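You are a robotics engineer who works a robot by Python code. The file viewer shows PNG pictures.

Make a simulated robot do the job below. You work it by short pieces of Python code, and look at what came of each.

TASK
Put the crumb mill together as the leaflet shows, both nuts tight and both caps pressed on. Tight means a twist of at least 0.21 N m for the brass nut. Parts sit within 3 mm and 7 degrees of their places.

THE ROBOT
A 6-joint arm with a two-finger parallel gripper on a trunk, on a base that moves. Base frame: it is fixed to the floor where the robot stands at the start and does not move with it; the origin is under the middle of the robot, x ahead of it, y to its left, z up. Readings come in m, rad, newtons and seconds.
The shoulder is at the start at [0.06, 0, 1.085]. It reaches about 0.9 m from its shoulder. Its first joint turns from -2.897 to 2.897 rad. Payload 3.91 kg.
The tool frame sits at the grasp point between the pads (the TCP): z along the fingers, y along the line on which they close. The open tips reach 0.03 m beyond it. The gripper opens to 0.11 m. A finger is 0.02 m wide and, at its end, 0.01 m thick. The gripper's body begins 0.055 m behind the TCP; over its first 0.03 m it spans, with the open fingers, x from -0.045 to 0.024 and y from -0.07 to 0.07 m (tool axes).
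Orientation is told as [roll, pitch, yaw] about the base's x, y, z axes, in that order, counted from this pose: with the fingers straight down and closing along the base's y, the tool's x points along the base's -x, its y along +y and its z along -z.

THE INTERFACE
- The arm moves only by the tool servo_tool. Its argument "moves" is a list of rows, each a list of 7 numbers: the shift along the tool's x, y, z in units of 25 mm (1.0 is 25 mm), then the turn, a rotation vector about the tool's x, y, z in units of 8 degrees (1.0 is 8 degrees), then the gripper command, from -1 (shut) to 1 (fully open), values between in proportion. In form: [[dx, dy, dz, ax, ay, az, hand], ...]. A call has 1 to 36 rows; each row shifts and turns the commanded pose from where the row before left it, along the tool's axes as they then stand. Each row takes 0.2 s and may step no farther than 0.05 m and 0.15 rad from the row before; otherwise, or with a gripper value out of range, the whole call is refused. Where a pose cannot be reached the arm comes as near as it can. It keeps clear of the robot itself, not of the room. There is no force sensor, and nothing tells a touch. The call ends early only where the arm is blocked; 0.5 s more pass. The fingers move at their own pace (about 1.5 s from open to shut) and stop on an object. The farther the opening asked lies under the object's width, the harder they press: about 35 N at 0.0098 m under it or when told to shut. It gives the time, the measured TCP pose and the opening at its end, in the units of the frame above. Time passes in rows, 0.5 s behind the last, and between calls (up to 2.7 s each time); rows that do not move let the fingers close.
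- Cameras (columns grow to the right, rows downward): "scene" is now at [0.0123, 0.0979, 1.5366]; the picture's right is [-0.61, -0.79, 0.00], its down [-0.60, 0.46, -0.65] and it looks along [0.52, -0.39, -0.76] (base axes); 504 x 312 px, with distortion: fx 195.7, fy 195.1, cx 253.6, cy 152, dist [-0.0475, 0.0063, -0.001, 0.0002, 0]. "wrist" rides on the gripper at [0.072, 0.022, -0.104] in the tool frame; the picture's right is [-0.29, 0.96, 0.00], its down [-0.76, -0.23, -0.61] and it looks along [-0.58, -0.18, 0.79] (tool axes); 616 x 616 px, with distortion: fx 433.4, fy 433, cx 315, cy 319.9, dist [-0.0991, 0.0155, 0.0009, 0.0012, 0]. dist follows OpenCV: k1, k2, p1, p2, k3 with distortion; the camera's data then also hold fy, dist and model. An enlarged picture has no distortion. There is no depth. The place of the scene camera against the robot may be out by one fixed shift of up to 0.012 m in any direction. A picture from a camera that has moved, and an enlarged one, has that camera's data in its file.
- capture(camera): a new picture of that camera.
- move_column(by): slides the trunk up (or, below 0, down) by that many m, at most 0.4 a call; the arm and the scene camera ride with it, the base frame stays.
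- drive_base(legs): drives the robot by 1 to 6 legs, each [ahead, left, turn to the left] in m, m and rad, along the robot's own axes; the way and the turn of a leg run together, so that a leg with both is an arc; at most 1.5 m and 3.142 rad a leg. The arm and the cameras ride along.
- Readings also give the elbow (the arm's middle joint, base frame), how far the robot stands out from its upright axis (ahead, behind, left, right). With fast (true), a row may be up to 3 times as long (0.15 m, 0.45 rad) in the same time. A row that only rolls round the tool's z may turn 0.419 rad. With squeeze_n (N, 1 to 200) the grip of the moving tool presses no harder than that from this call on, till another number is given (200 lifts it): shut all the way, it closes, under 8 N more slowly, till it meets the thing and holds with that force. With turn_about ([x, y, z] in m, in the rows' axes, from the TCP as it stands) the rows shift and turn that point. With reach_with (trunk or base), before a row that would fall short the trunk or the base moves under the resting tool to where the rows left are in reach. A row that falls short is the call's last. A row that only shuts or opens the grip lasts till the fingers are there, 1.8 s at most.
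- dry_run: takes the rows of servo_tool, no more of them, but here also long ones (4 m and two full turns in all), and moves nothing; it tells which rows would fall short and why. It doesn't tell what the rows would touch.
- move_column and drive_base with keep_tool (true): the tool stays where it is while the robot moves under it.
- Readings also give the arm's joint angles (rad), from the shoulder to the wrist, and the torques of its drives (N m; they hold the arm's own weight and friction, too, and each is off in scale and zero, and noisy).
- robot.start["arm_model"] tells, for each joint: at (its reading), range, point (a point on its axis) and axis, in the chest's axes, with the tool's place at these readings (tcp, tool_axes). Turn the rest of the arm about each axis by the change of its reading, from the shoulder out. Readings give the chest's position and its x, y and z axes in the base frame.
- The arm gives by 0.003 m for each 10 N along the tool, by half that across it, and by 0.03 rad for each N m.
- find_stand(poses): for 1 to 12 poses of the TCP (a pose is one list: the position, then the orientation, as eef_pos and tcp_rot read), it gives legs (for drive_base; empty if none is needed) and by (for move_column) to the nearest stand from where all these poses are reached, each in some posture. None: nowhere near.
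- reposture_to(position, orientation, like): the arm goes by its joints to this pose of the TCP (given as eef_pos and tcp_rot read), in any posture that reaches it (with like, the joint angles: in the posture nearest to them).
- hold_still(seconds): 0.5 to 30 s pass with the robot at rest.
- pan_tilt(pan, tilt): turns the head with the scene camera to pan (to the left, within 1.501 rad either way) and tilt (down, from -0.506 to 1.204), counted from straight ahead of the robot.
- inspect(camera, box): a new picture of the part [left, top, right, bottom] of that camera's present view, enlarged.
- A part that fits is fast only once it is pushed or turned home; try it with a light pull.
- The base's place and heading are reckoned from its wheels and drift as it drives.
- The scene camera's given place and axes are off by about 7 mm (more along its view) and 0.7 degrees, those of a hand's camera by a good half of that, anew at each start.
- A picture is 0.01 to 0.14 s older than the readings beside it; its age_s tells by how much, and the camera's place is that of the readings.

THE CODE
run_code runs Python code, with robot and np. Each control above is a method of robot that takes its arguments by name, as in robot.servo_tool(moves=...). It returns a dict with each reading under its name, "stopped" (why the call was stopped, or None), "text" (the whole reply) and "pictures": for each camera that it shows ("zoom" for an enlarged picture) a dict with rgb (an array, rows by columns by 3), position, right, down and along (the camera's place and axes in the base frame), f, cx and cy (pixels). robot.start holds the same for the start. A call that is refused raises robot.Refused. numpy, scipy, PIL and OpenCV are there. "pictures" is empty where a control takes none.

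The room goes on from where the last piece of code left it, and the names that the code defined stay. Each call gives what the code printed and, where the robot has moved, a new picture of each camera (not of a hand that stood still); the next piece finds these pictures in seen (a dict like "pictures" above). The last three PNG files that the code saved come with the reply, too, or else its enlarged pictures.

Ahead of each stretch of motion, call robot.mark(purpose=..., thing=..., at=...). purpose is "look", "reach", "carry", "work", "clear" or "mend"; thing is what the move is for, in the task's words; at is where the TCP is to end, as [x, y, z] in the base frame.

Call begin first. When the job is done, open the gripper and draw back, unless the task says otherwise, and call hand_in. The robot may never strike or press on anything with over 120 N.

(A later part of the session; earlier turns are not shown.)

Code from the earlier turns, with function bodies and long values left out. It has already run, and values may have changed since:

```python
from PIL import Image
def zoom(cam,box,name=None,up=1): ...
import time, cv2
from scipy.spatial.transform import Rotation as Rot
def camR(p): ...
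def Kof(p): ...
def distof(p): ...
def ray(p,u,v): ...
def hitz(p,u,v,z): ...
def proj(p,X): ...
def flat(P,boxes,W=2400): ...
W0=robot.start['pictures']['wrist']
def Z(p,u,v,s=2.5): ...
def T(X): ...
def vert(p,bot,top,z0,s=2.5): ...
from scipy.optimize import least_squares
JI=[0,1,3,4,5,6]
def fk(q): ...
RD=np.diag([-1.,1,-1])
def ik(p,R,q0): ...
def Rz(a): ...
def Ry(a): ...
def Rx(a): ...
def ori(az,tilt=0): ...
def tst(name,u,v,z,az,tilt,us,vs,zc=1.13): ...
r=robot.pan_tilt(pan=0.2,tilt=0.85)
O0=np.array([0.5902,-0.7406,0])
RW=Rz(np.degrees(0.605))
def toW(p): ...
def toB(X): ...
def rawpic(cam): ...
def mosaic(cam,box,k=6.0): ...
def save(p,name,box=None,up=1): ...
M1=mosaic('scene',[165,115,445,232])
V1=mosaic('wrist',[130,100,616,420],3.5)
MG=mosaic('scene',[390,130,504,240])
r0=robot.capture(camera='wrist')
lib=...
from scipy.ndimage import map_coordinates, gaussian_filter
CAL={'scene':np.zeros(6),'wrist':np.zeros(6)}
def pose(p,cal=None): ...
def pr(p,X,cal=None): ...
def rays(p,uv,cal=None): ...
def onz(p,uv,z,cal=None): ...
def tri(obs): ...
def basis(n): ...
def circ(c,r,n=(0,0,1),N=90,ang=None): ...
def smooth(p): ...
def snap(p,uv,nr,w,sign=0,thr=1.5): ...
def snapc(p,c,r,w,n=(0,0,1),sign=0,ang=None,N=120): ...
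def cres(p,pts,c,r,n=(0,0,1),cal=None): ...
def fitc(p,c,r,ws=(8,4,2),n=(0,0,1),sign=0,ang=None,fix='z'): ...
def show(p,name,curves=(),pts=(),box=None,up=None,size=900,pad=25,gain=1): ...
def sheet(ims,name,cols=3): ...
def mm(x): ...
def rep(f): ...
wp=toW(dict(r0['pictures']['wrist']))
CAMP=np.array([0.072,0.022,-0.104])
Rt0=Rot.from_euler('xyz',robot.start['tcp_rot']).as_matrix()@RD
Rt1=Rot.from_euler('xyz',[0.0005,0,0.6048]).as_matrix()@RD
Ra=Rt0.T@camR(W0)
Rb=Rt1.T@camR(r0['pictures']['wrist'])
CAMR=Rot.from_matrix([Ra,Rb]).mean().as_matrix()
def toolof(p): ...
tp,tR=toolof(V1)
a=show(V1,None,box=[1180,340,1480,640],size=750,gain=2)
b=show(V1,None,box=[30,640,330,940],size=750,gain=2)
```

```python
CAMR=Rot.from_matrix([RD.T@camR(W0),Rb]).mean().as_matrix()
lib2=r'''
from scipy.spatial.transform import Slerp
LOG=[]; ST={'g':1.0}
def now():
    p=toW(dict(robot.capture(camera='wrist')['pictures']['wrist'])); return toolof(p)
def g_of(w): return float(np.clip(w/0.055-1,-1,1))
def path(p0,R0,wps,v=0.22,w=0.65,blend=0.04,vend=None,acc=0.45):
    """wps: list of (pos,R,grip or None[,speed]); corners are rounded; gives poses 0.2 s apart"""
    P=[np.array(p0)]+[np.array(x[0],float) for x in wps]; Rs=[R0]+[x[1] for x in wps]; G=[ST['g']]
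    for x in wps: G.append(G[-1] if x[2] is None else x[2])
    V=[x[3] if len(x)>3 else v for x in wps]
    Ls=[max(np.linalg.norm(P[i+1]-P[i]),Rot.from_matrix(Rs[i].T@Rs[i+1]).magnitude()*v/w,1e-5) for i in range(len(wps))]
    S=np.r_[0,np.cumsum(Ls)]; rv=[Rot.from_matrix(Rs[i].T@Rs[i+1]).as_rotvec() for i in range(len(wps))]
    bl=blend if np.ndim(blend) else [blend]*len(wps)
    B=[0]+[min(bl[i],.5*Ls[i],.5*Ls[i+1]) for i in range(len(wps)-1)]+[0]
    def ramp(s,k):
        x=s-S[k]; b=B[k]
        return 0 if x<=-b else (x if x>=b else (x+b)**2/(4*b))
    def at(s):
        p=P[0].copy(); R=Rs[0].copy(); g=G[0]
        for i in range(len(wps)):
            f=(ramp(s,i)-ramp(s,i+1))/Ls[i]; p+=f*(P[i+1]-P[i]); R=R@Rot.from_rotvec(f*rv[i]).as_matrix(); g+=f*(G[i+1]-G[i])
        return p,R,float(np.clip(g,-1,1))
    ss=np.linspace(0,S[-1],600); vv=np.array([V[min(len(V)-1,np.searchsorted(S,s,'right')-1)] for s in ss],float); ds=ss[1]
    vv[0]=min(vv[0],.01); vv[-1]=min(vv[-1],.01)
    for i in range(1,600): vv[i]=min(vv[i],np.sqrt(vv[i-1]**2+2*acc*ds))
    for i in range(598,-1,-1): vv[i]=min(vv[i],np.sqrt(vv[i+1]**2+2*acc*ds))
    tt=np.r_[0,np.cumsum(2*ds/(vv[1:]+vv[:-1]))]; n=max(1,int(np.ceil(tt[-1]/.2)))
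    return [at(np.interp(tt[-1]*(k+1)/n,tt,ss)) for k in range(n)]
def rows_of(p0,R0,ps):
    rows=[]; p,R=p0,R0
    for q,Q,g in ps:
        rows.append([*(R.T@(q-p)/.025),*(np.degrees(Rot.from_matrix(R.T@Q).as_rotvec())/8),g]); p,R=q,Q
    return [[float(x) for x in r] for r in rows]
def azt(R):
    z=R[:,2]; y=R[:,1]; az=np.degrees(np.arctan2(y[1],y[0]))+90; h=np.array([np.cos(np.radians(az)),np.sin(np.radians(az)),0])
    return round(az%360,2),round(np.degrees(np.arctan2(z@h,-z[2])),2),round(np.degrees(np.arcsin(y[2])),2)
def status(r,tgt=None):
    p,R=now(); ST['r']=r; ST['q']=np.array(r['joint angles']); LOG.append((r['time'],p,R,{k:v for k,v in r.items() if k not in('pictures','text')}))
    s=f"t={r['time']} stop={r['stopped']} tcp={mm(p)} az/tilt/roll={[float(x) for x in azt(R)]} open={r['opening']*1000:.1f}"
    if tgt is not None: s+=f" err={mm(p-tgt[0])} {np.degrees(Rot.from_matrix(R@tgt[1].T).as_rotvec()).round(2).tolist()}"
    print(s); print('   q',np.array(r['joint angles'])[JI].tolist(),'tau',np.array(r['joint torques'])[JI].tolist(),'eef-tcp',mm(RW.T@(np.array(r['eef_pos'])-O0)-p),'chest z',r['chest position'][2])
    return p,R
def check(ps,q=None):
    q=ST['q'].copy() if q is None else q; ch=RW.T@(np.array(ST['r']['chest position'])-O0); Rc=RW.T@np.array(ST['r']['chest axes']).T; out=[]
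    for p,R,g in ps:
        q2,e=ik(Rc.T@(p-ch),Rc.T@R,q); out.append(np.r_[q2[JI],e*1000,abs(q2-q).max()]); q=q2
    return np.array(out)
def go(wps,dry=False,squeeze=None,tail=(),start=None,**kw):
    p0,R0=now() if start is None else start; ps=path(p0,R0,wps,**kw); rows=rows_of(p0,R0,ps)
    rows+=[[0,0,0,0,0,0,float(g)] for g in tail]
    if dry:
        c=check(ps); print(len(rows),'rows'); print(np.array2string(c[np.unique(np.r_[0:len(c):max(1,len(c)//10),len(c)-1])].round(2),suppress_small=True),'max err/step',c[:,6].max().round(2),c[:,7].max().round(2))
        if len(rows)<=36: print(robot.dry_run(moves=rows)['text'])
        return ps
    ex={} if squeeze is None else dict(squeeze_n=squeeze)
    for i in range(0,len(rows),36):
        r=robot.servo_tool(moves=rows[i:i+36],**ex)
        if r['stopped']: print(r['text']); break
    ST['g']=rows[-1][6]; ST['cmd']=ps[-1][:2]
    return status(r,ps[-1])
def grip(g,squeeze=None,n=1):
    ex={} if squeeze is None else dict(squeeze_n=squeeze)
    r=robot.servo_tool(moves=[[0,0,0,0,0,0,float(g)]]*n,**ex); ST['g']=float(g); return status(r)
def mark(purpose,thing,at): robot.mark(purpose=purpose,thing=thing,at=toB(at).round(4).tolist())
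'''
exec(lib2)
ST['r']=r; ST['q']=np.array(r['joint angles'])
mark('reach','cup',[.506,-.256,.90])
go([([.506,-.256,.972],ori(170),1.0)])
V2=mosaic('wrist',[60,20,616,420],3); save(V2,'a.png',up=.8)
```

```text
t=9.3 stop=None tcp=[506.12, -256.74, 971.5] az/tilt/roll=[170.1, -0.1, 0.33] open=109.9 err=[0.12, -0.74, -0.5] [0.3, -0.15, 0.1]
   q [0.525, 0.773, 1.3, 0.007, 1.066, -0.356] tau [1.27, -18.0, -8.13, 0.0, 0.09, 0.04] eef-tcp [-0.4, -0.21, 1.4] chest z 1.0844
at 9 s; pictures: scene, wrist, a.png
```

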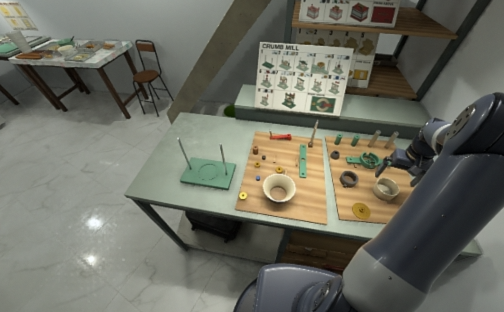

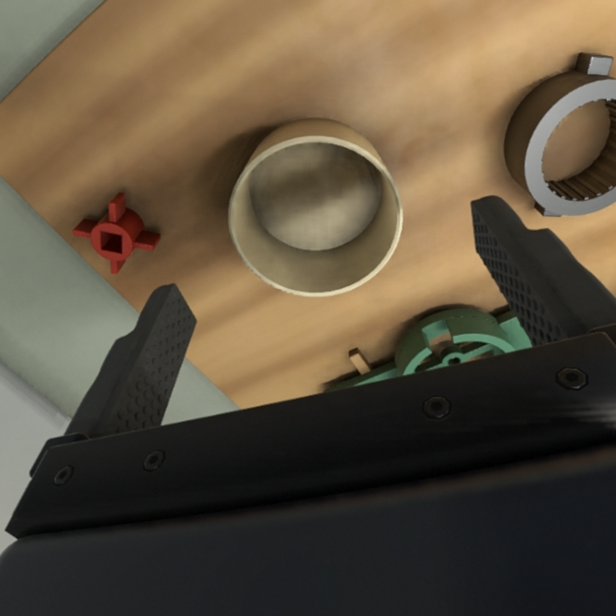

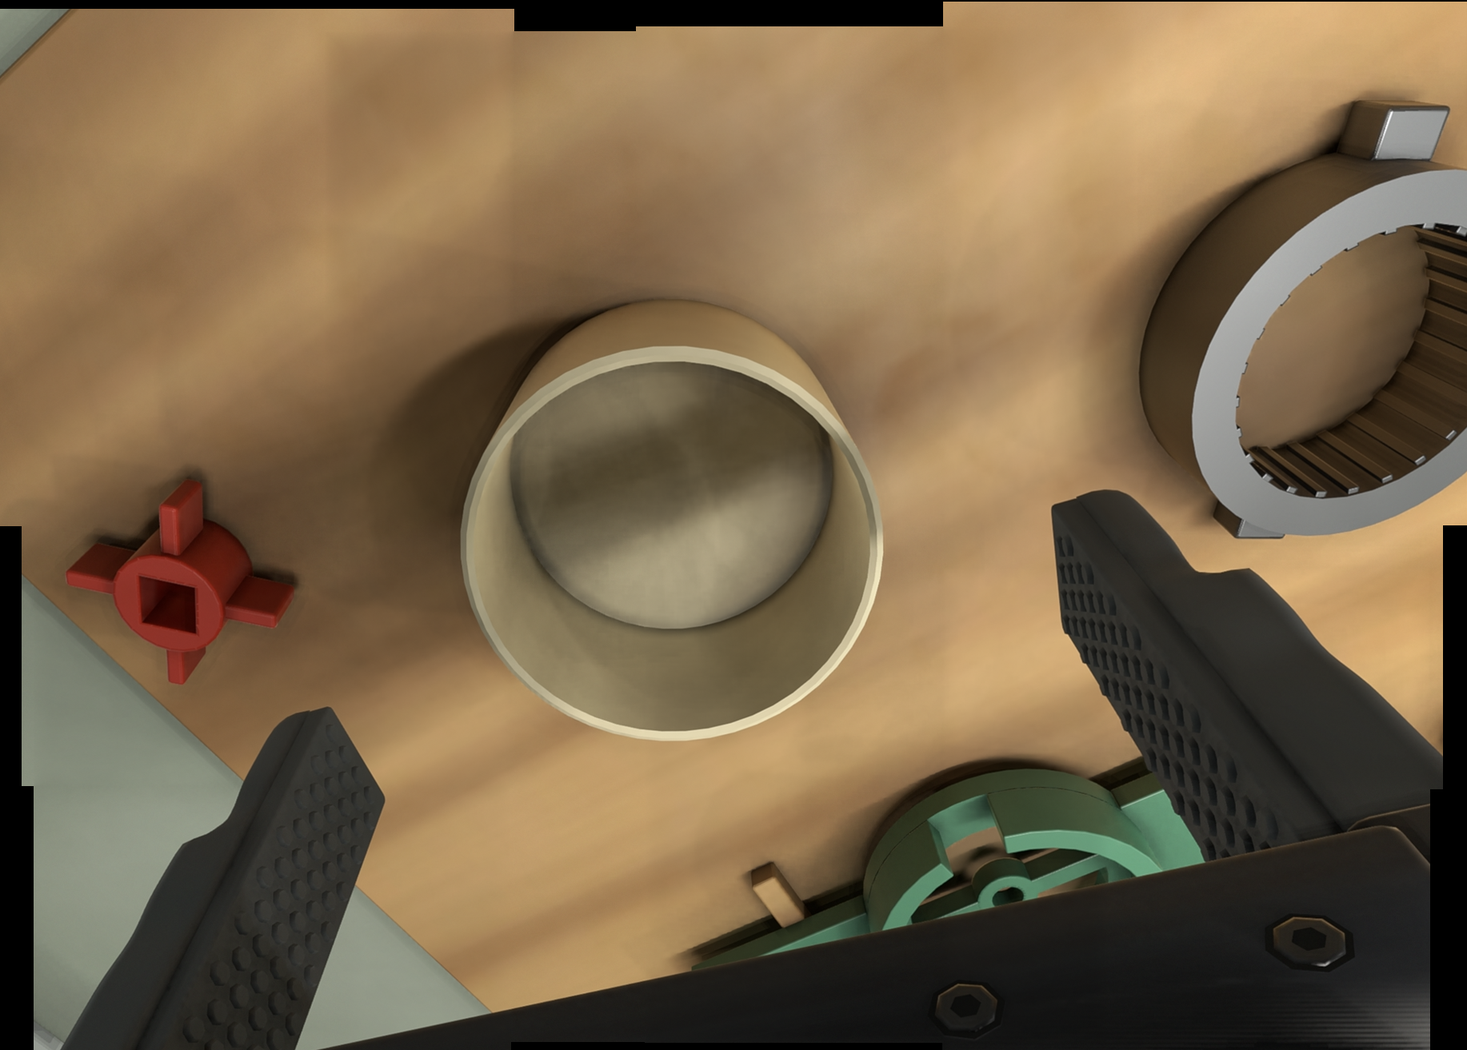

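```python
def ell(p,uv,z,r,**k): return fitc(p,onz(p,uv,z),r,**k)
F={}
F['cupO',0]=ell(M1,(1366,445),.9,.0405,ws=(4,2,1.5),sign=-1)
F['cupO',1]=ell(V1,(785,924),.9,.0405,ws=(10,5,3),sign=-1)
F['cupO',2]=ell(V2,(672/.8,543/.8),.9,.0405,ws=(12,6,3),sign=-1)
F['ringO',0]=ell(M1,(1128,385),.88,.032,ws=(4,2,1.5))
F['ringO',1]=ell(V1,(1287,862),.88,.032,ws=(10,5,3))
F['ringO',2]=ell(V2,(1368/.8,355/.8),.88,.032,ws=(30,15,5,3))
F['red',1]=ell(V1,(368,878),.875,.012,ws=(5,3,2))
F['red',2]=ell(V2,(169/.8,602/.8),.875,.012,ws=(6,3,2))
F['sieve',0]=ell(M1,(1201,591),.855,.032,ws=(5,3,1.5))
F['sieve',1]=ell(V1,(1067,432),.855,.032,ws=(10,5,3),sign=-1)
for k,f in F.items(): print(k,rep(f))
sheet([show(f['p'],None,[circ(f['c'],f['r'],N=40)],[f['pts']],size=440) for f in F.values()],'a.png',4)
```

```text
('cupO', 0) c=[510.38, -258.37, 900.0] d=81.97 frac=1.00 rms=0.16
('cupO', 1) c=[507.52, -256.91, 900.0] d=78.85 frac=1.00 rms=0.33
('cupO', 2) c=[512.95, -258.68, 900.0] d=75.25 frac=0.61 rms=0.45
('ringO', 0) c=[542.69, -126.35, 880.0] d=65.95 frac=0.98 rms=0.17
('ringO', 1) c=[541.38, -127.5, 880.0] d=64.32 frac=0.88 rms=0.21
('ringO', 2) c=[544.11, -132.62, 880.0] d=62.94 frac=0.65 rms=0.24
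('red', 1) c=[476.87, -363.72, 875.0] d=22.96 frac=0.88 rms=0.25
('red', 2) c=[482.12, -363.07, 875.0] d=22.33 frac=0.67 rms=0.42
('sieve', 0) c=[413.3, -162.58, 855.0] d=65.86 frac=0.90 rms=0.15
('sieve', 1) c=[415.38, -162.78, 855.0] d=64.30 frac=1.00 rms=0.21
at 9 s; pictures: a.png
```

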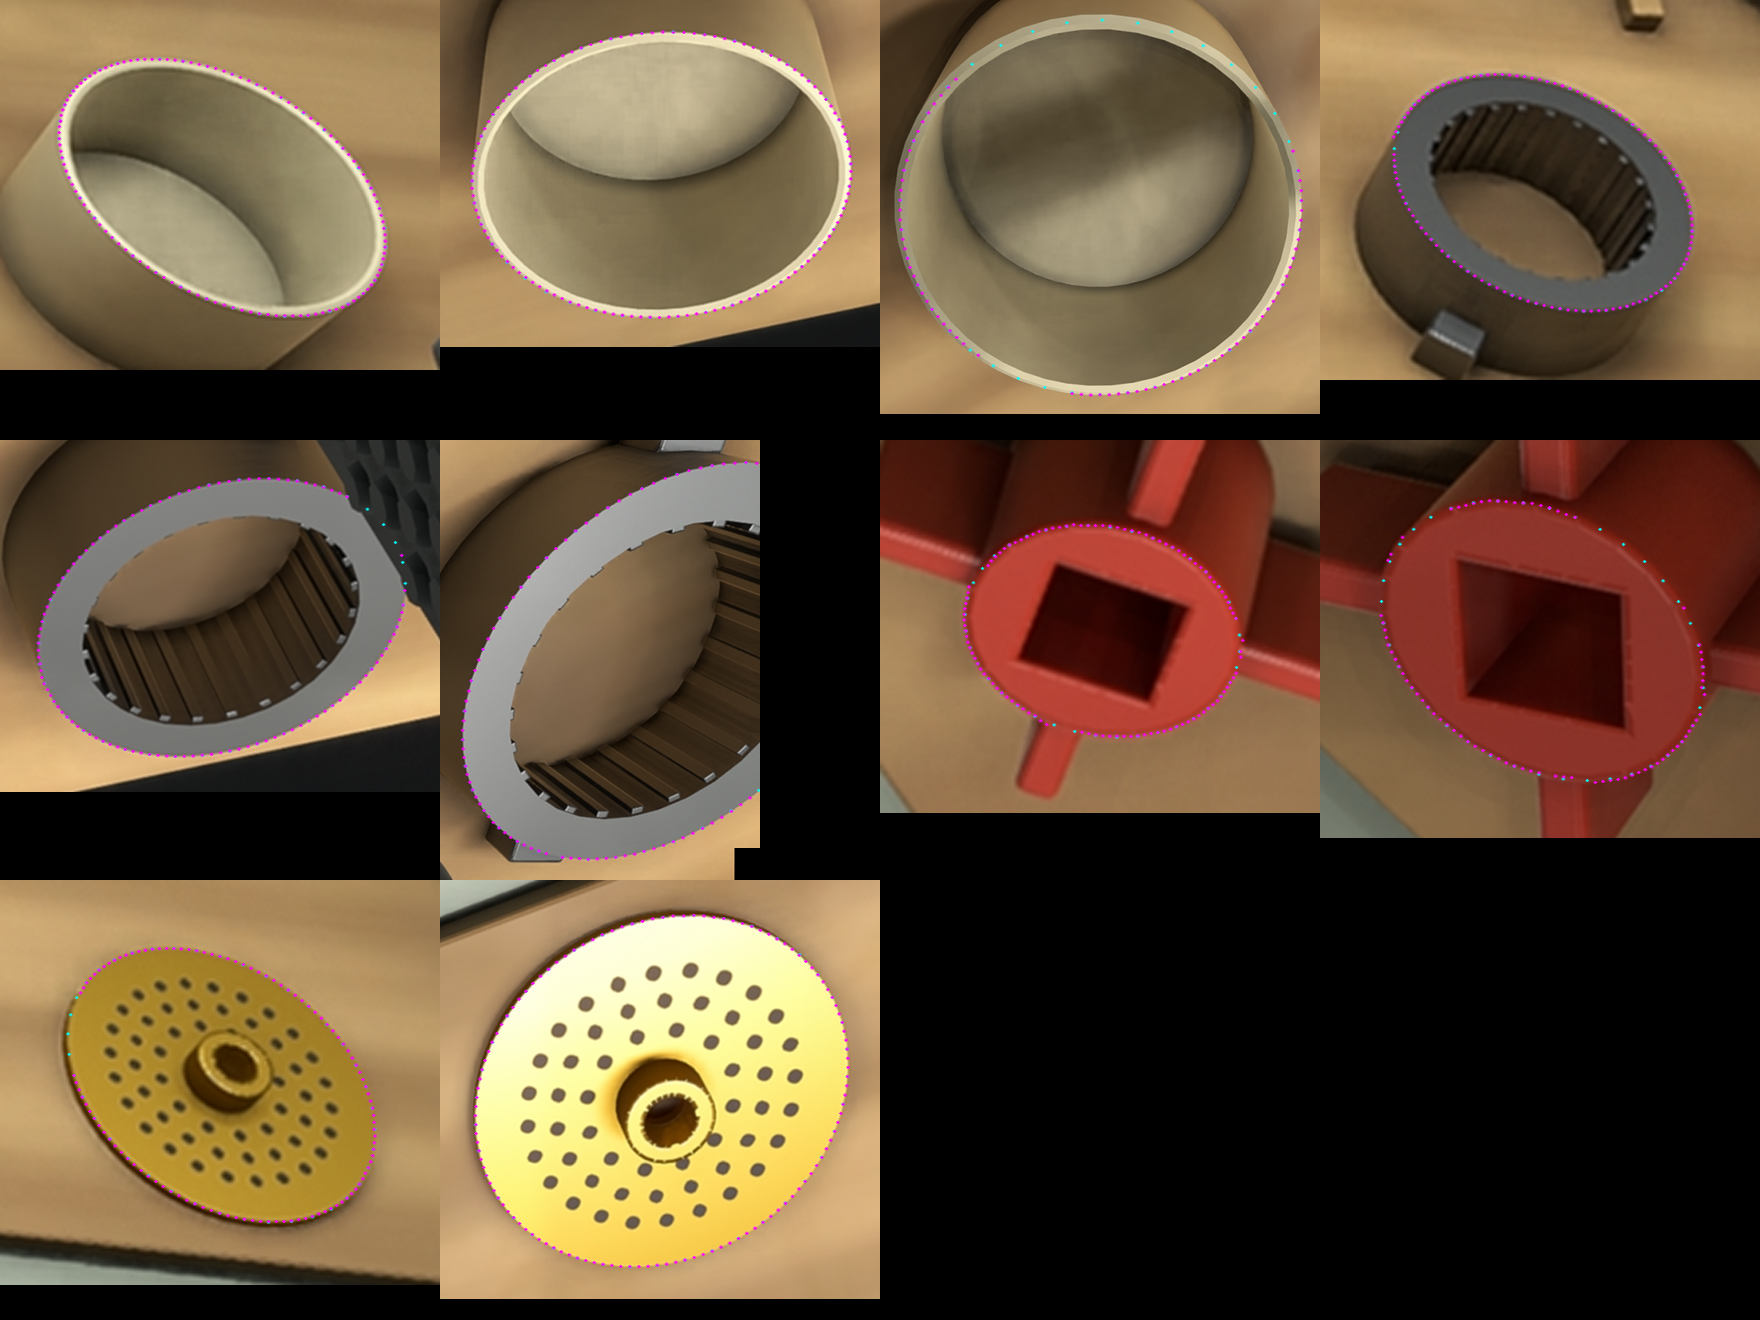

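```python
lib3=r'''
from scipy.sparse import lil_matrix
OB=[]; PAR={}; VD={}
def vkey(p): return (p['cam'],)+tuple(np.round(p['position'],5))+tuple(np.round(p['along'],5))
def addc(name,f):
    pts=f['pts'][np.linspace(0,len(f['pts'])-1,min(24,len(f['pts']))).astype(int)]
    OB.append(dict(t='c',n=name,p=f['p'],pts=pts)); PAR.setdefault(name,np.r_[f['c'],f['r']])
def addp(name,p,uv,sig=1.0,X=None):
    OB.append(dict(t='p',n=name,p=p,uv=np.array(uv,float),sig=sig))
    if X is not None: PAR.setdefault(name,np.array(X,float))
def addt(name,p,uv,wp,X,sig=1.0):
    "point fixed in the tool; wp is a wrist picture of the same moment"
    OB.append(dict(t='t',n=name,p=p,wp=wp,uv=np.array(uv,float),sig=sig)); PAR.setdefault(name,np.array(X,float)); PRI.setdefault(name,(np.array(X,float),np.full(3,.0004)))
PRI={}
VS={'wrist':np.r_[[.0002]*3,[.0006]*3],'scene':np.r_[[.0002]*3,[.0004]*3]}
def ba(verbose=True,extra=None):
    x0={('cal',k):v for k,v in CAL.items()}
    for o in OB:
        o['vk']=vkey(o['p']); x0[('v',o['vk'])]=VD.get(o['vk'],np.zeros(6)); x0[('n',o['n'])]=PAR[o['n']]
    keys=list(x0); idx={}; n=0
    for k in keys: idx[k]=np.arange(n,n+len(x0[k])); n+=len(x0[k])
    X=np.concatenate([x0[k] for k in keys]); blocks=[]
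    def mk(o):
        p=o['p']
        def f(c,v,a):
            cal={p['cam']:c+v}
            if o['t']=='c':
                d=np.linalg.norm(a[:3]-p['position']); return cres(p,o['pts'],a[:3],a[3],cal=cal)/np.hypot(.35,.00008*p['f']/d)/1.4
            if o['t']=='p': return (pr(p,a,cal)[0]-o['uv'])/o['sig']
            tp,tR=toolof(o['wp']); return (pr(p,tp+tR@a,{p['cam']:c} if p['cam']=='wrist' else cal)[0]-o['uv'])/o['sig']
        return f
    for o in OB: blocks.append((mk(o),[('cal',o['p']['cam']),('v',o['vk']),('n',o['n'])],o))
    blocks.append((lambda c:c/np.r_[.009,.009,.012,[.012]*3],[('cal','scene')],None)); blocks.append((lambda c:c/np.r_[.003,.003,.005,[.006]*3],[('cal','wrist')],None))
    for k in keys:
        if k[0]=='v': blocks.append(((lambda v,s=VS[k[1][0]]:v/s),[k],None))
        if k[0]=='n' and k[1] in PRI: blocks.append(((lambda a,m=PRI[k[1]]:(a-m[0])/m[1]),[k],None))
    for f,names in EXTRA: blocks.append((f,[('n',a) for a in names],None))
    for it in range(7):
        H=np.zeros((n,n)); g=np.zeros(n)
        for f,ks,o in blocks:
            a=[X[idx[k]] for k in ks]; e=np.atleast_1d(f(*a)); J=[]
            for j in range(len(a)):
                for i in range(len(a[j])):
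                    b=list(a); b[j]=a[j].copy(); b[j][i]+=1e-6; J.append((np.atleast_1d(f(*b))-e)/1e-6)
            J=np.array(J).T; w=1/(1+(e/3)**2) if (it>2 and o is not None) else np.ones(len(e)); ii=np.concatenate([idx[k] for k in ks])
            H[np.ix_(ii,ii)]+=J.T@(J*w[:,None]); g[ii]+=J.T@(w*e)
            if o is not None: o['res']=np.sqrt((e**2).mean())
        C=np.linalg.inv(H+np.eye(n)*1e-3); X=X-C@g
    sd=np.sqrt(np.diag(C))
    for k in keys:
        if k[0]=='cal': CAL[k[1]]=X[idx[k]]; print(k[1],mm(X[idx[k]]),'+-',mm(sd[idx[k]]))
        elif k[0]=='v': VD[k[1]]=X[idx[k]]
        else:
            PAR[k[1]]=X[idx[k]]
            if verbose is True or (verbose and k[1] in verbose): print(k[1],mm(X[idx[k]]),'+-',mm(sd[idx[k]]),[round(float(o['res']),1) for o in OB if o['n']==k[1]])
    print('view shifts (sigma):',[round(float(np.abs(X[idx[k]]/VS[k[1][0]]).max()),1) for k in keys if k[0]=='v'],'bad:',[(o['n'],round(float(o['res']),1)) for o in OB if o['res']>2])
EXTRA=[]
'''
exec(lib3)
F['cupI',0]=fitc(M1,F['cupO',0]['c'],.0387,ws=(2,1.5),sign=1)
F['cupI',1]=fitc(V1,F['cupO',1]['c'],.037,ws=(4,2),sign=1)
F['cupI',2]=ell(V2,(672/.8,543/.8),.9,.036,ws=(12,6,3),sign=1)
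del F['cupO',2]
for (n,i),f in F.items(): addc(n,f); print(n,i,rep(f))
for nm,uv,X in [('fRa',(1235.5,407),(.01,.055,.03)),('fRb',(1254,593),(-.01,.055,.03)),('fLa',(182.8,700.4),(.01,-.055,.03)),('fLb',(264,837),(-.01,-.055,.03))]: addt(nm,V1,uv,V1,X,2.0)
addt('fLa',MG,(697/1.8,997/1.8),V1,None,1.5) if False else None
OB.append(dict(t='t',n='fLa',p=MG,wp=V1,uv=np.array([697,996])/1.8,sig=1.5)); OB.append(dict(t='t',n='fLb',p=MG,wp=V1,uv=np.array([656,915])/1.8,sig=1.5))
addp('c1',M1,(1061,641),1.5,(.37,-.08,.85)); addp('c1',V1,(1421,123),1.5)
addp('c2',M1,(1672,707),1.5,(.39,-.41,.85)); addp('c2',V1,(89,627),1.5)
EXTRA.append((lambda a,b:(a[2]-b[2])/.0002,['c1','c2']))
ba()
```

```text
cupO 0 c=[510.38, -258.37, 900.0] d=81.97 frac=1.00 rms=0.16
cupO 1 c=[507.52, -256.91, 900.0] d=78.85 frac=1.00 rms=0.33
ringO 0 c=[542.69, -126.35, 880.0] d=65.95 frac=0.98 rms=0.17
ringO 1 c=[541.38, -127.5, 880.0] d=64.32 frac=0.88 rms=0.21
ringO 2 c=[544.11, -132.62, 880.0] d=62.94 frac=0.65 rms=0.24
red 1 c=[476.87, -363.72, 875.0] d=22.96 frac=0.88 rms=0.25
red 2 c=[482.12, -363.07, 875.0] d=22.33 frac=0.67 rms=0.42
sieve 0 c=[413.3, -162.58, 855.0] d=65.86 frac=0.90 rms=0.15
sieve 1 c=[415.38, -162.78, 855.0] d=64.30 frac=1.00 rms=0.21
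cupI 0 c=[510.23, -258.45, 900.0] d=76.85 frac=1.00 rms=0.37
cupI 1 c=[507.51, -256.93, 900.0] d=73.83 frac=1.00 rms=0.19
cupI 2 c=[509.35, -258.32, 900.0] d=74.01 frac=0.10 rms=0.34
scene [1.77, -6.9, 6.98, -5.03, 5.27, 17.32] +- [1.71, 1.87, 1.22, 1.83, 1.98, 2.12]
wrist [-1.3, -2.86, -5.18, -2.86, -7.41, -0.08] +- [0.35, 0.32, 0.64, 1.31, 1.52, 1.86]
cupO [508.69, -261.48, 894.18, 40.61] +- [0.54, 0.38, 0.73, 0.08] [0.7, 0.4]
ringO [542.91, -129.54, 874.81, 32.71] +- [0.6, 0.42, 0.76, 0.07] [1.1, 1.3, 0.6]
red [479.74, -373.57, 864.28, 12.01] +- [0.52, 0.43, 0.74, 0.03] [0.4, 0.6]
sieve [413.73, -164.54, 849.22, 32.87] +- [0.5, 0.39, 0.78, 0.07] [0.3, 0.2]
cupI [507.34, -261.02, 895.65, 37.98] +- [0.49, 0.37, 0.69, 0.07] [1.3, 1.5, 4.8]
fRa [10.09, 54.95, 30.06] +- [0.3, 0.31, 0.37] [0.1]
fRb [-10.16, 55.07, 29.88] +- [0.31, 0.3, 0.36] [0.2]
fLa [9.81, -54.85, 29.92] +- [0.29, 0.33, 0.36] [0.3, 0.6]
fLb [-9.73, -55.03, 30.1] +- [0.3, 0.32, 0.35] [0.5, 0.7]
c1 [368.33, -80.31, 843.57] +- [0.74, 0.67, 1.5] [0.3, 0.1]
c2 [392.82, -419.14, 843.59] +- [0.88, 1.13, 1.52] [2.9, 1.1]
view shifts (sigma): [0.0, 4.2, 4.1] bad: [('cupI', 4.8), ('c2', 2.9)]
at 9 s; pictures: none, as the robot has not moved
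```

```python
OB[:]=[o for o in OB if not(o['n']=='cupI' and o['p'] is V2)]
f=fitc(V2,PAR['cupO'][:3],.038,ws=(12,6,3),sign=1); print(rep(f))
sheet([show(V2,None,[circ(f['c'],f['r'],N=40)],[f['pts']],size=600),show(M1,None,[],[[1672,707]],box=[1640,680,1700,730],size=600),show(V1,None,[],[[89,627]],box=[60,590,130,660],size=600),show(M1,None,[],[[1061,641]],box=[1030,615,1090,665],size=600),show(V1,None,[],[[1421,123]],box=[1380,90,1450,160],size=600)],'a.png')
```

```text
c=[510.28, -261.03, 894.18] d=75.02 frac=0.85 rms=0.18
at 9 s; pictures: a.png
```

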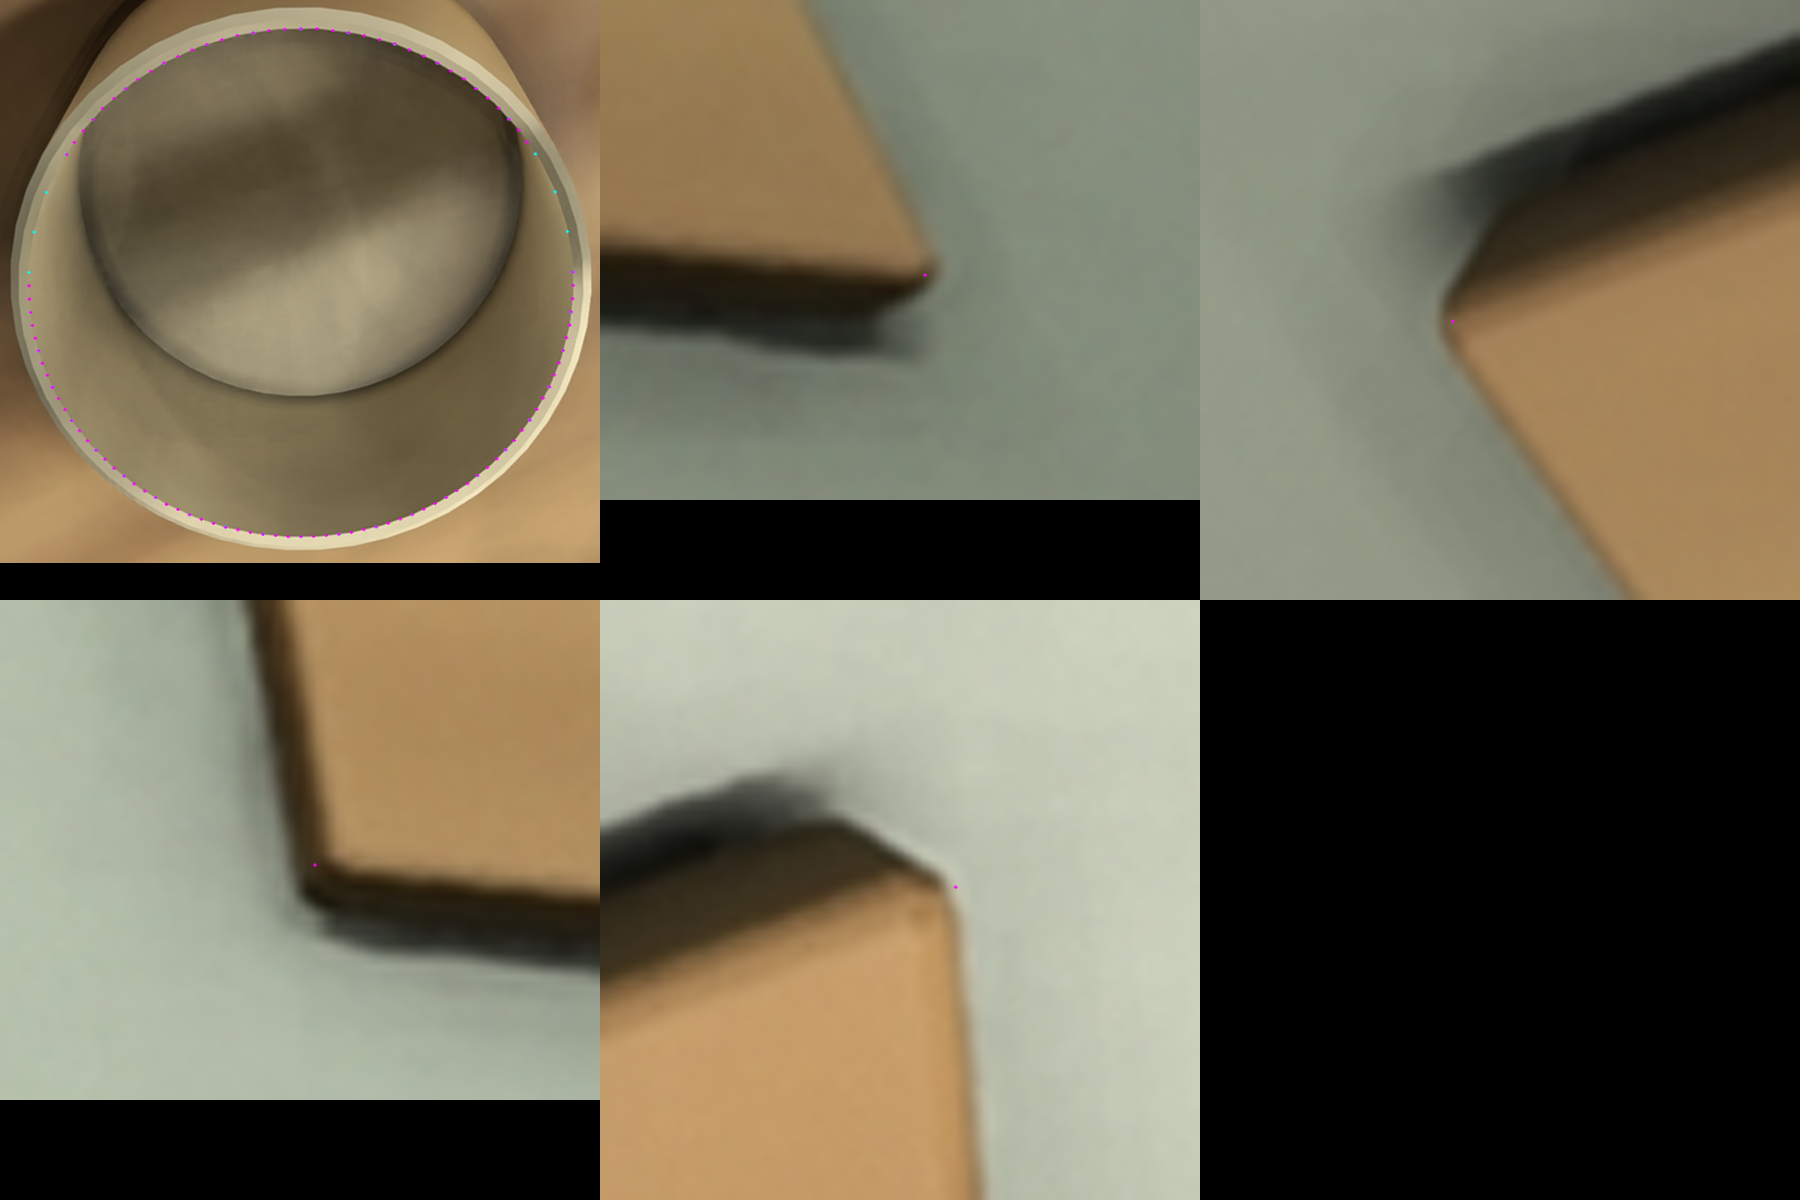

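```python
addc('cupI',f); ba()
print({k[0]+str(i):mm(v) for i,(k,v) in enumerate(VD.items())})
sheet([show(M1,None,box=[60,130,460,480],size=950),show(M1,None,box=[980,90,1460,470],size=950)],'a.png')
```

```text
scene [4.36, -0.65, 1.49, -0.27, -3.75, 10.54] +- [1.63, 1.74, 1.19, 1.72, 1.88, 2.0]
wrist [-1.28, -2.31, -5.43, 0.1, -7.8, 0.01] +- [0.34, 0.31, 0.64, 1.25, 1.42, 1.8]
cupO [512.47, -262.02, 889.35, 41.15] +- [0.53, 0.37, 0.73, 0.08] [0.3, 0.3]
ringO [544.54, -128.28, 871.96, 33.1] +- [0.6, 0.42, 0.75, 0.06] [0.4, 0.2, 0.3]
red [478.86, -372.88, 865.21, 11.96] +- [0.51, 0.41, 0.73, 0.03] [0.4, 0.6]
sieve [414.57, -164.0, 846.28, 33.13] +- [0.49, 0.38, 0.77, 0.07] [0.3, 0.2]
cupI [512.46, -262.07, 889.36, 38.56] +- [0.48, 0.36, 0.69, 0.07] [0.4, 0.2, 0.2]
fRa [10.05, 55.01, 30.02] +- [0.3, 0.31, 0.37] [0.0]
fRb [-10.2, 55.11, 29.84] +- [0.31, 0.3, 0.37] [0.3]
fLa [9.84, -54.93, 29.97] +- [0.29, 0.33, 0.36] [0.2, 0.2]
fLb [-9.71, -55.08, 30.17] +- [0.3, 0.32, 0.35] [0.4, 0.2]
c1 [368.29, -79.39, 841.33] +- [0.73, 0.66, 1.48] [0.4, 0.1]
c2 [393.9, -420.2, 841.33] +- [0.86, 1.1, 1.49] [0.4, 0.2]
view shifts (sigma): [0.0, 1.0, 1.1] bad: []
{'scene0': [0.0, -0.0, 0.0, -0.0, -0.0, 0.01], 'wrist1': [-0.09, -0.2, 0.09, 0.44, -0.24, 0.53], 'wrist2': [0.1, 0.21, -0.11, -0.46, 0.17, -0.49]}
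at 9 s; pictures: a.png
```

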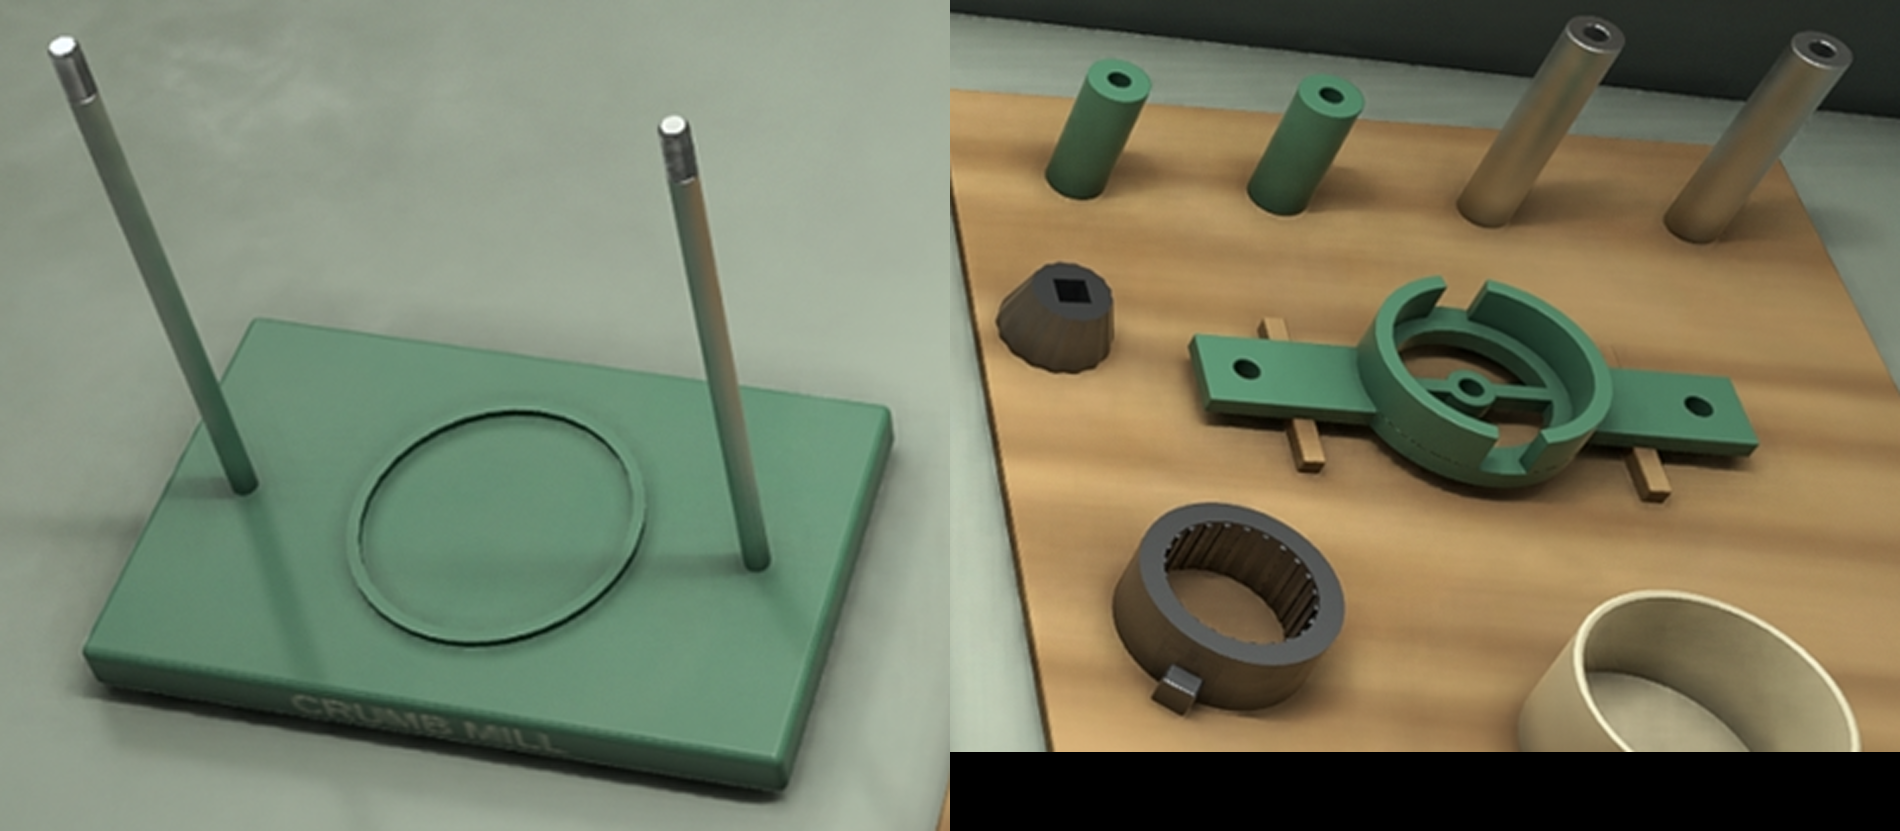

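```python
def U(u,v,box,up): return np.array([(u+.5)/up-.5+box[0],(v+.5)/up-.5+box[1]])
def vh(p,bot,top,z0):
    B=onz(p,bot,z0); o,d=rays(p,top); d=d[0]; t=((B-o)[:2]@d[:2])/(d[:2]@d[:2]); X=o+t*d; return B,X
b=[60,130];u=2.375
print('tray thickness',mm(vh(V1,U(1201+(830-1201)*1,0,[0,0],1)*0+np.array([1380+(828-600)/8.571,90+(821-600)/8.571]),(1420,123),.838)))
print('base corner',mm(vh(M1,U(783,792,b,u),U(785,760,b,u),.8385)),mm(vh(M1,U(101,684,b,u),U(85,652,b,u),.8385)))
zb=.856
for bot,top in(((245,486),(62,46)),((756,562),(673,124))):
    print(mm(vh(M1,U(*bot,b,u),U(*top,b,u),zb)))
print([mm(onz(M1,U(*c,b,u),zb)) for c in((85,650),(255,319),(889,408),(785,758))])
fo=ell(M1,U(495,525,b,u),zb+.002,.047,ws=(3,2,1.5)); print(rep(fo))
sheet([show(M1,None,[circ(fo['c'],fo['r'],N=40)],[fo['pts']],size=900,pad=10)],'a.png')
```

```text
tray thickness [[367.3, -81.03, 838.0], [367.18, -80.92, 845.34]]
base corner [[411.19, 352.38, 838.5], [412.22, 350.26, 854.97]] [[408.59, 559.71, 838.5], [408.8, 559.51, 855.36]]
[[472.96, 537.34, 856.0], [473.47, 536.74, 1042.76]]
[[474.81, 376.92, 856.0], [475.25, 375.99, 1043.07]]
[[409.08, 559.45, 856.0], [535.58, 560.66, 856.0], [538.03, 352.67, 856.0], [412.26, 350.16, 856.0]]
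c=[473.53, 457.02, 858.0] d=88.82 frac=0.31 rms=0.48
at 9 s; pictures: a.png
```

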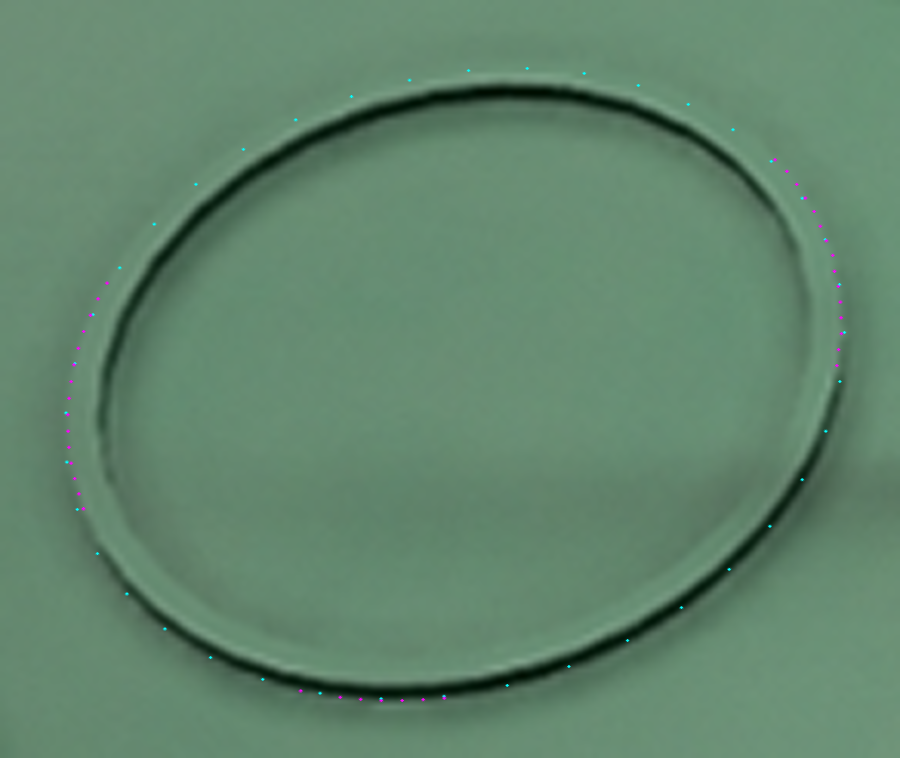

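```python
cc=PAR['cupO'][:3].copy()
mark('reach','cup',[cc[0],cc[1],.899])
go([([cc[0],cc[1],.935],ori(170),None),([cc[0],cc[1],.899],ori(170),None,.1)],blend=.015)
p,R=grip(-1,squeeze=14)
print('cup in tool',mm(R.T@(cc-p)))
MC=np.array([.474,.457])
wps=[([cc[0],cc[1],.99],ori(170),None),([.40,.10,1.0],ori(205),None),([.35,.36,.98],ori(228),None),([.40,.457,.955],ori(232),None,.15),([*MC,.945],ori(232),None,.12)]
if .075<ST['r']['opening']<.086:
    go(wps,dry=True,blend=.06)
```

```text
t=10.6 stop=None tcp=[511.13, -262.03, 901.02] az/tilt/roll=[170.15, 0.25, -0.34] open=109.9 err=[-1.34, -0.01, 2.02] [-0.3, 0.3, 0.15]
   q [0.524, 0.913, 1.3, -0.009, 0.929, -0.347] tau [0.57, -19.05, -7.12, -0.03, -0.09, 0.04] eef-tcp [0.3, 1.38, -0.32] chest z 1.0844
t=16.1 stop=None tcp=[511.77, -261.97, 900.56] az/tilt/roll=[170.03, 0.12, -0.29] open=0.1
   q [0.525, 0.913, 1.3, -0.005, 0.929, -0.347] tau [1.09, -19.28, -7.5, -0.11, 0.11, 0.05] eef-tcp [1.05, -0.01, 0.24] chest z 1.0844
cup in tool [-0.72, 0.13, 11.21]
at 16 s; pictures: scene, wrist
```

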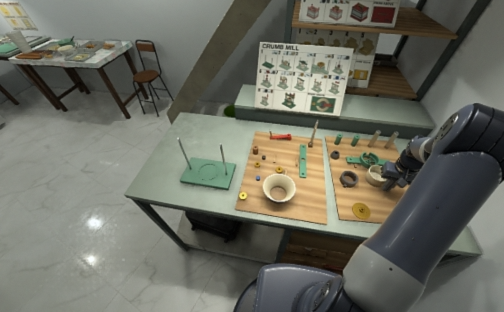

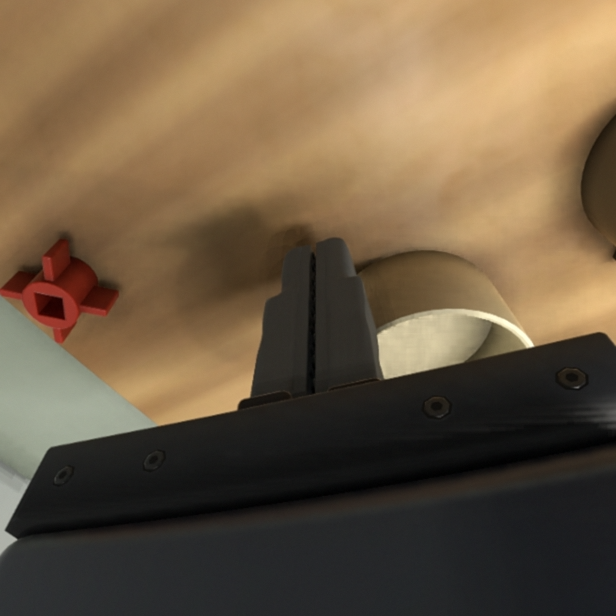

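```python
print(ST['r']['text'])
V3=mosaic('wrist',[0,100,616,420],2.5); save(V3,'a.png')
M3=mosaic('scene',[325,125,440,225]); save(M3,'b.png',up=1.8)
```

```text
time: 16.1
eef_pos: [1.161, -0.6644, 0.9008]
tcp_rot: [-0.004, 0.003, 0.43]
opening: 0.0001
joint angles: [0.525, 0.913, 0.0, 1.3, -0.005, 0.929, -0.347]
joint torques: [1.09, -19.28, 0.07, -7.5, -0.11, 0.11, 0.05]
elbow: [0.9093, -0.6838, 1.3311]
joints allow a turn about the tool's z of: [3.316, -2.618]
trunk travel left (down, up): [-0.525, 0.065]
robot x, y, heading: [0.5943, -0.7407, 0.606]
stands out: [0.569, 0.296, 0.296, 0.321]
chest position: [0.5915, -0.7402, 1.0844]
chest axes: [[0.8226, 0.5686, -0.0009], [-0.5686, 0.8226, 0.0002], [0.0008, 0.0003, 1.0]]
head pan, tilt: [0.199, 0.848]
at 16 s; pictures: a.png, b.png
```

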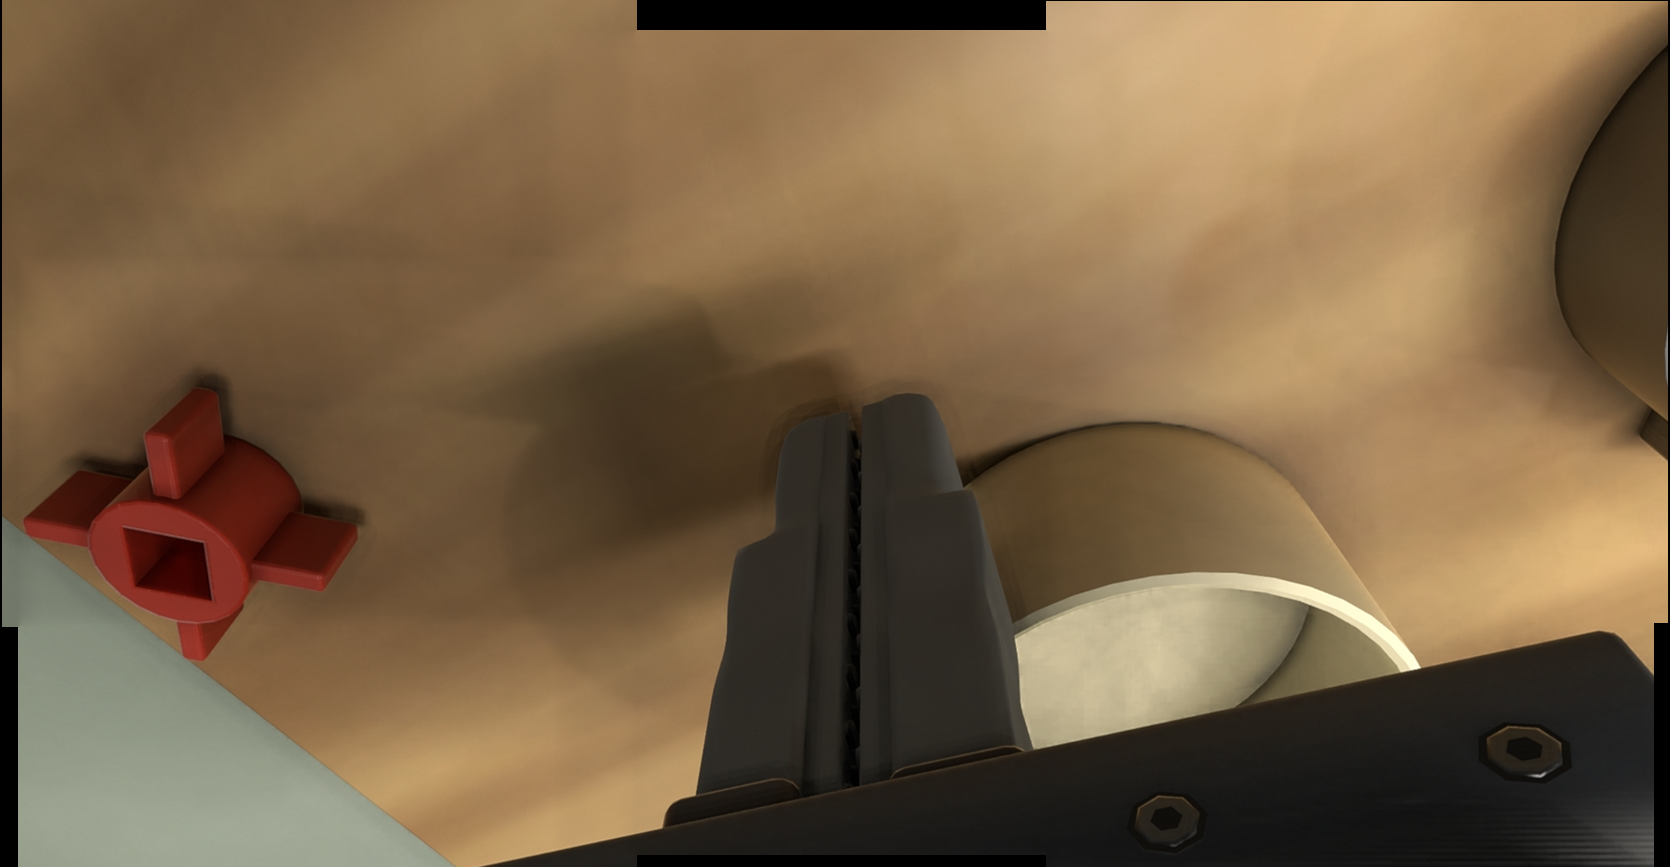

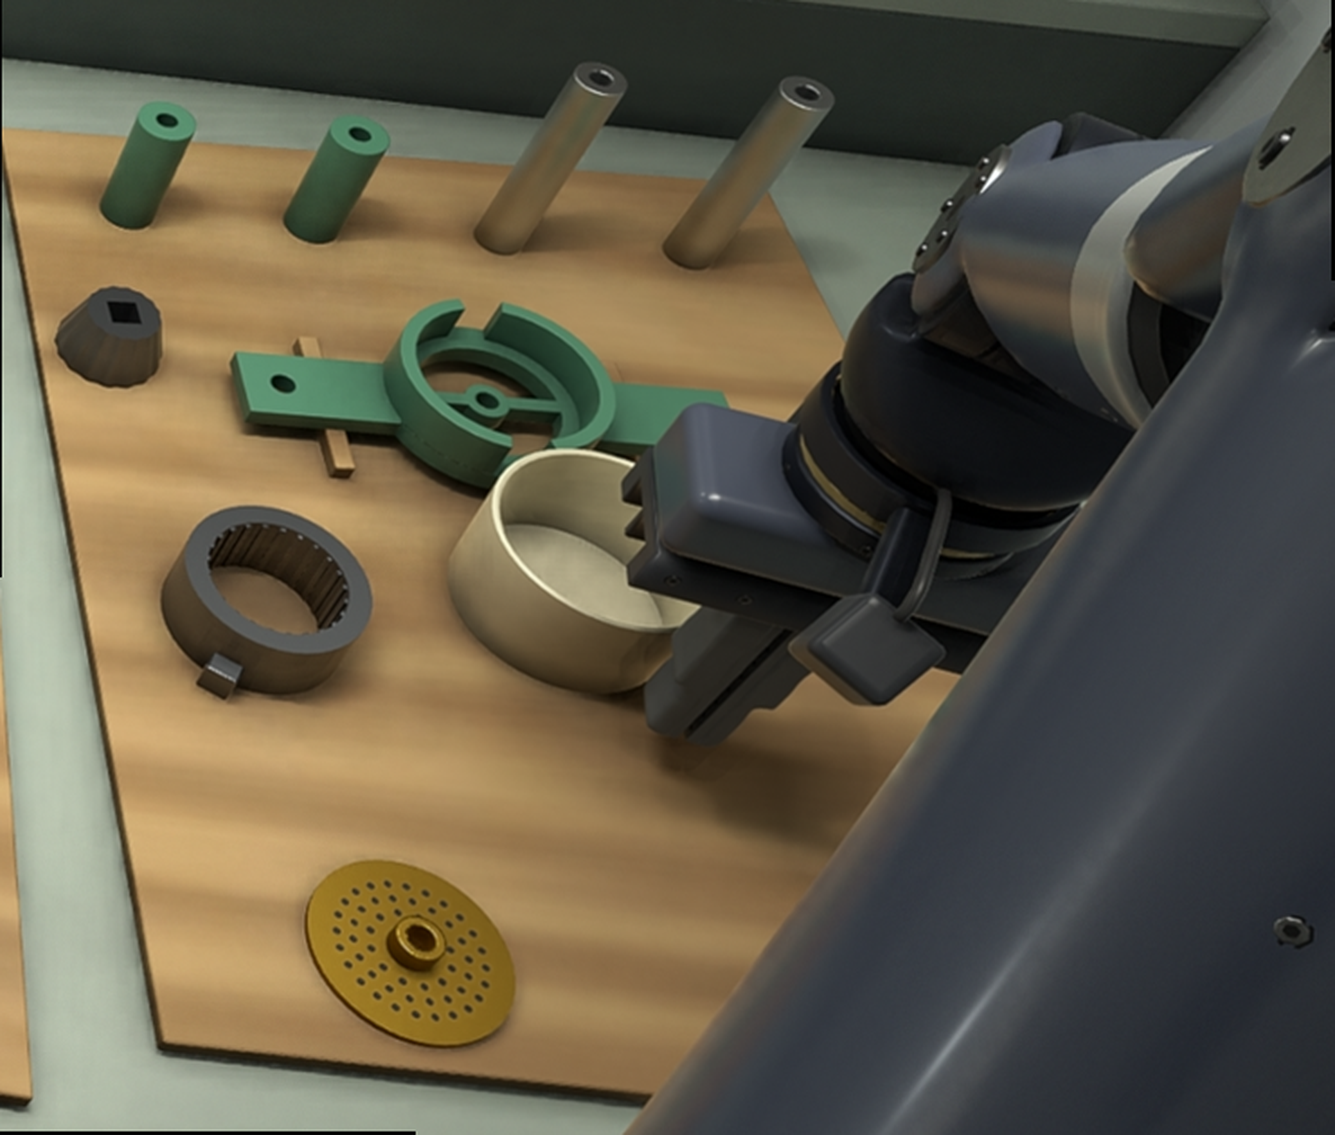

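```python
f1=ell(M3,(607/1.8,540/1.8),.8894,.0411,ws=(6,3,1.5),sign=-1); print(rep(f1))
f2=fitc(V3,f1['c'],.0386,ws=(10,5,2),sign=1,ang=np.linspace(130,230,60)); print(rep(f2))
f3=ell(V3,(168,563),.8652,.012,ws=(8,4,2)); print(rep(f3))
f4=fitc(M3,PAR['ringO'][:3],.0331,ws=(3,1.5)); print(rep(f4))
tp,tR=toolof(V3); tips=np.array([tp+tR@[x,y,.03] for x in(-.01,.01) for y in(-.01,0,.01)])
sheet([show(M3,None,[circ(f1['c'],f1['r'],N=40),tips,circ(cc,.0411)],size=800),show(V3,None,[circ(f1['c'],.0411),circ(cc,.0411),tips],size=800)],'a.png')
print(mm(f1['c']-cc))
```

```text
c=[572.46, -243.1, 889.4] d=81.91 frac=0.59 rms=0.18
c=[576.67, -245.87, 889.4] d=86.33 frac=0.32 rms=0.35
c=[479.1, -374.05, 865.2] d=24.23 frac=0.66 rms=0.47
c=[544.53, -128.28, 871.96] d=66.13 frac=0.98 rms=0.15
[59.99, 18.92, 0.05]
at 16 s; pictures: a.png
```

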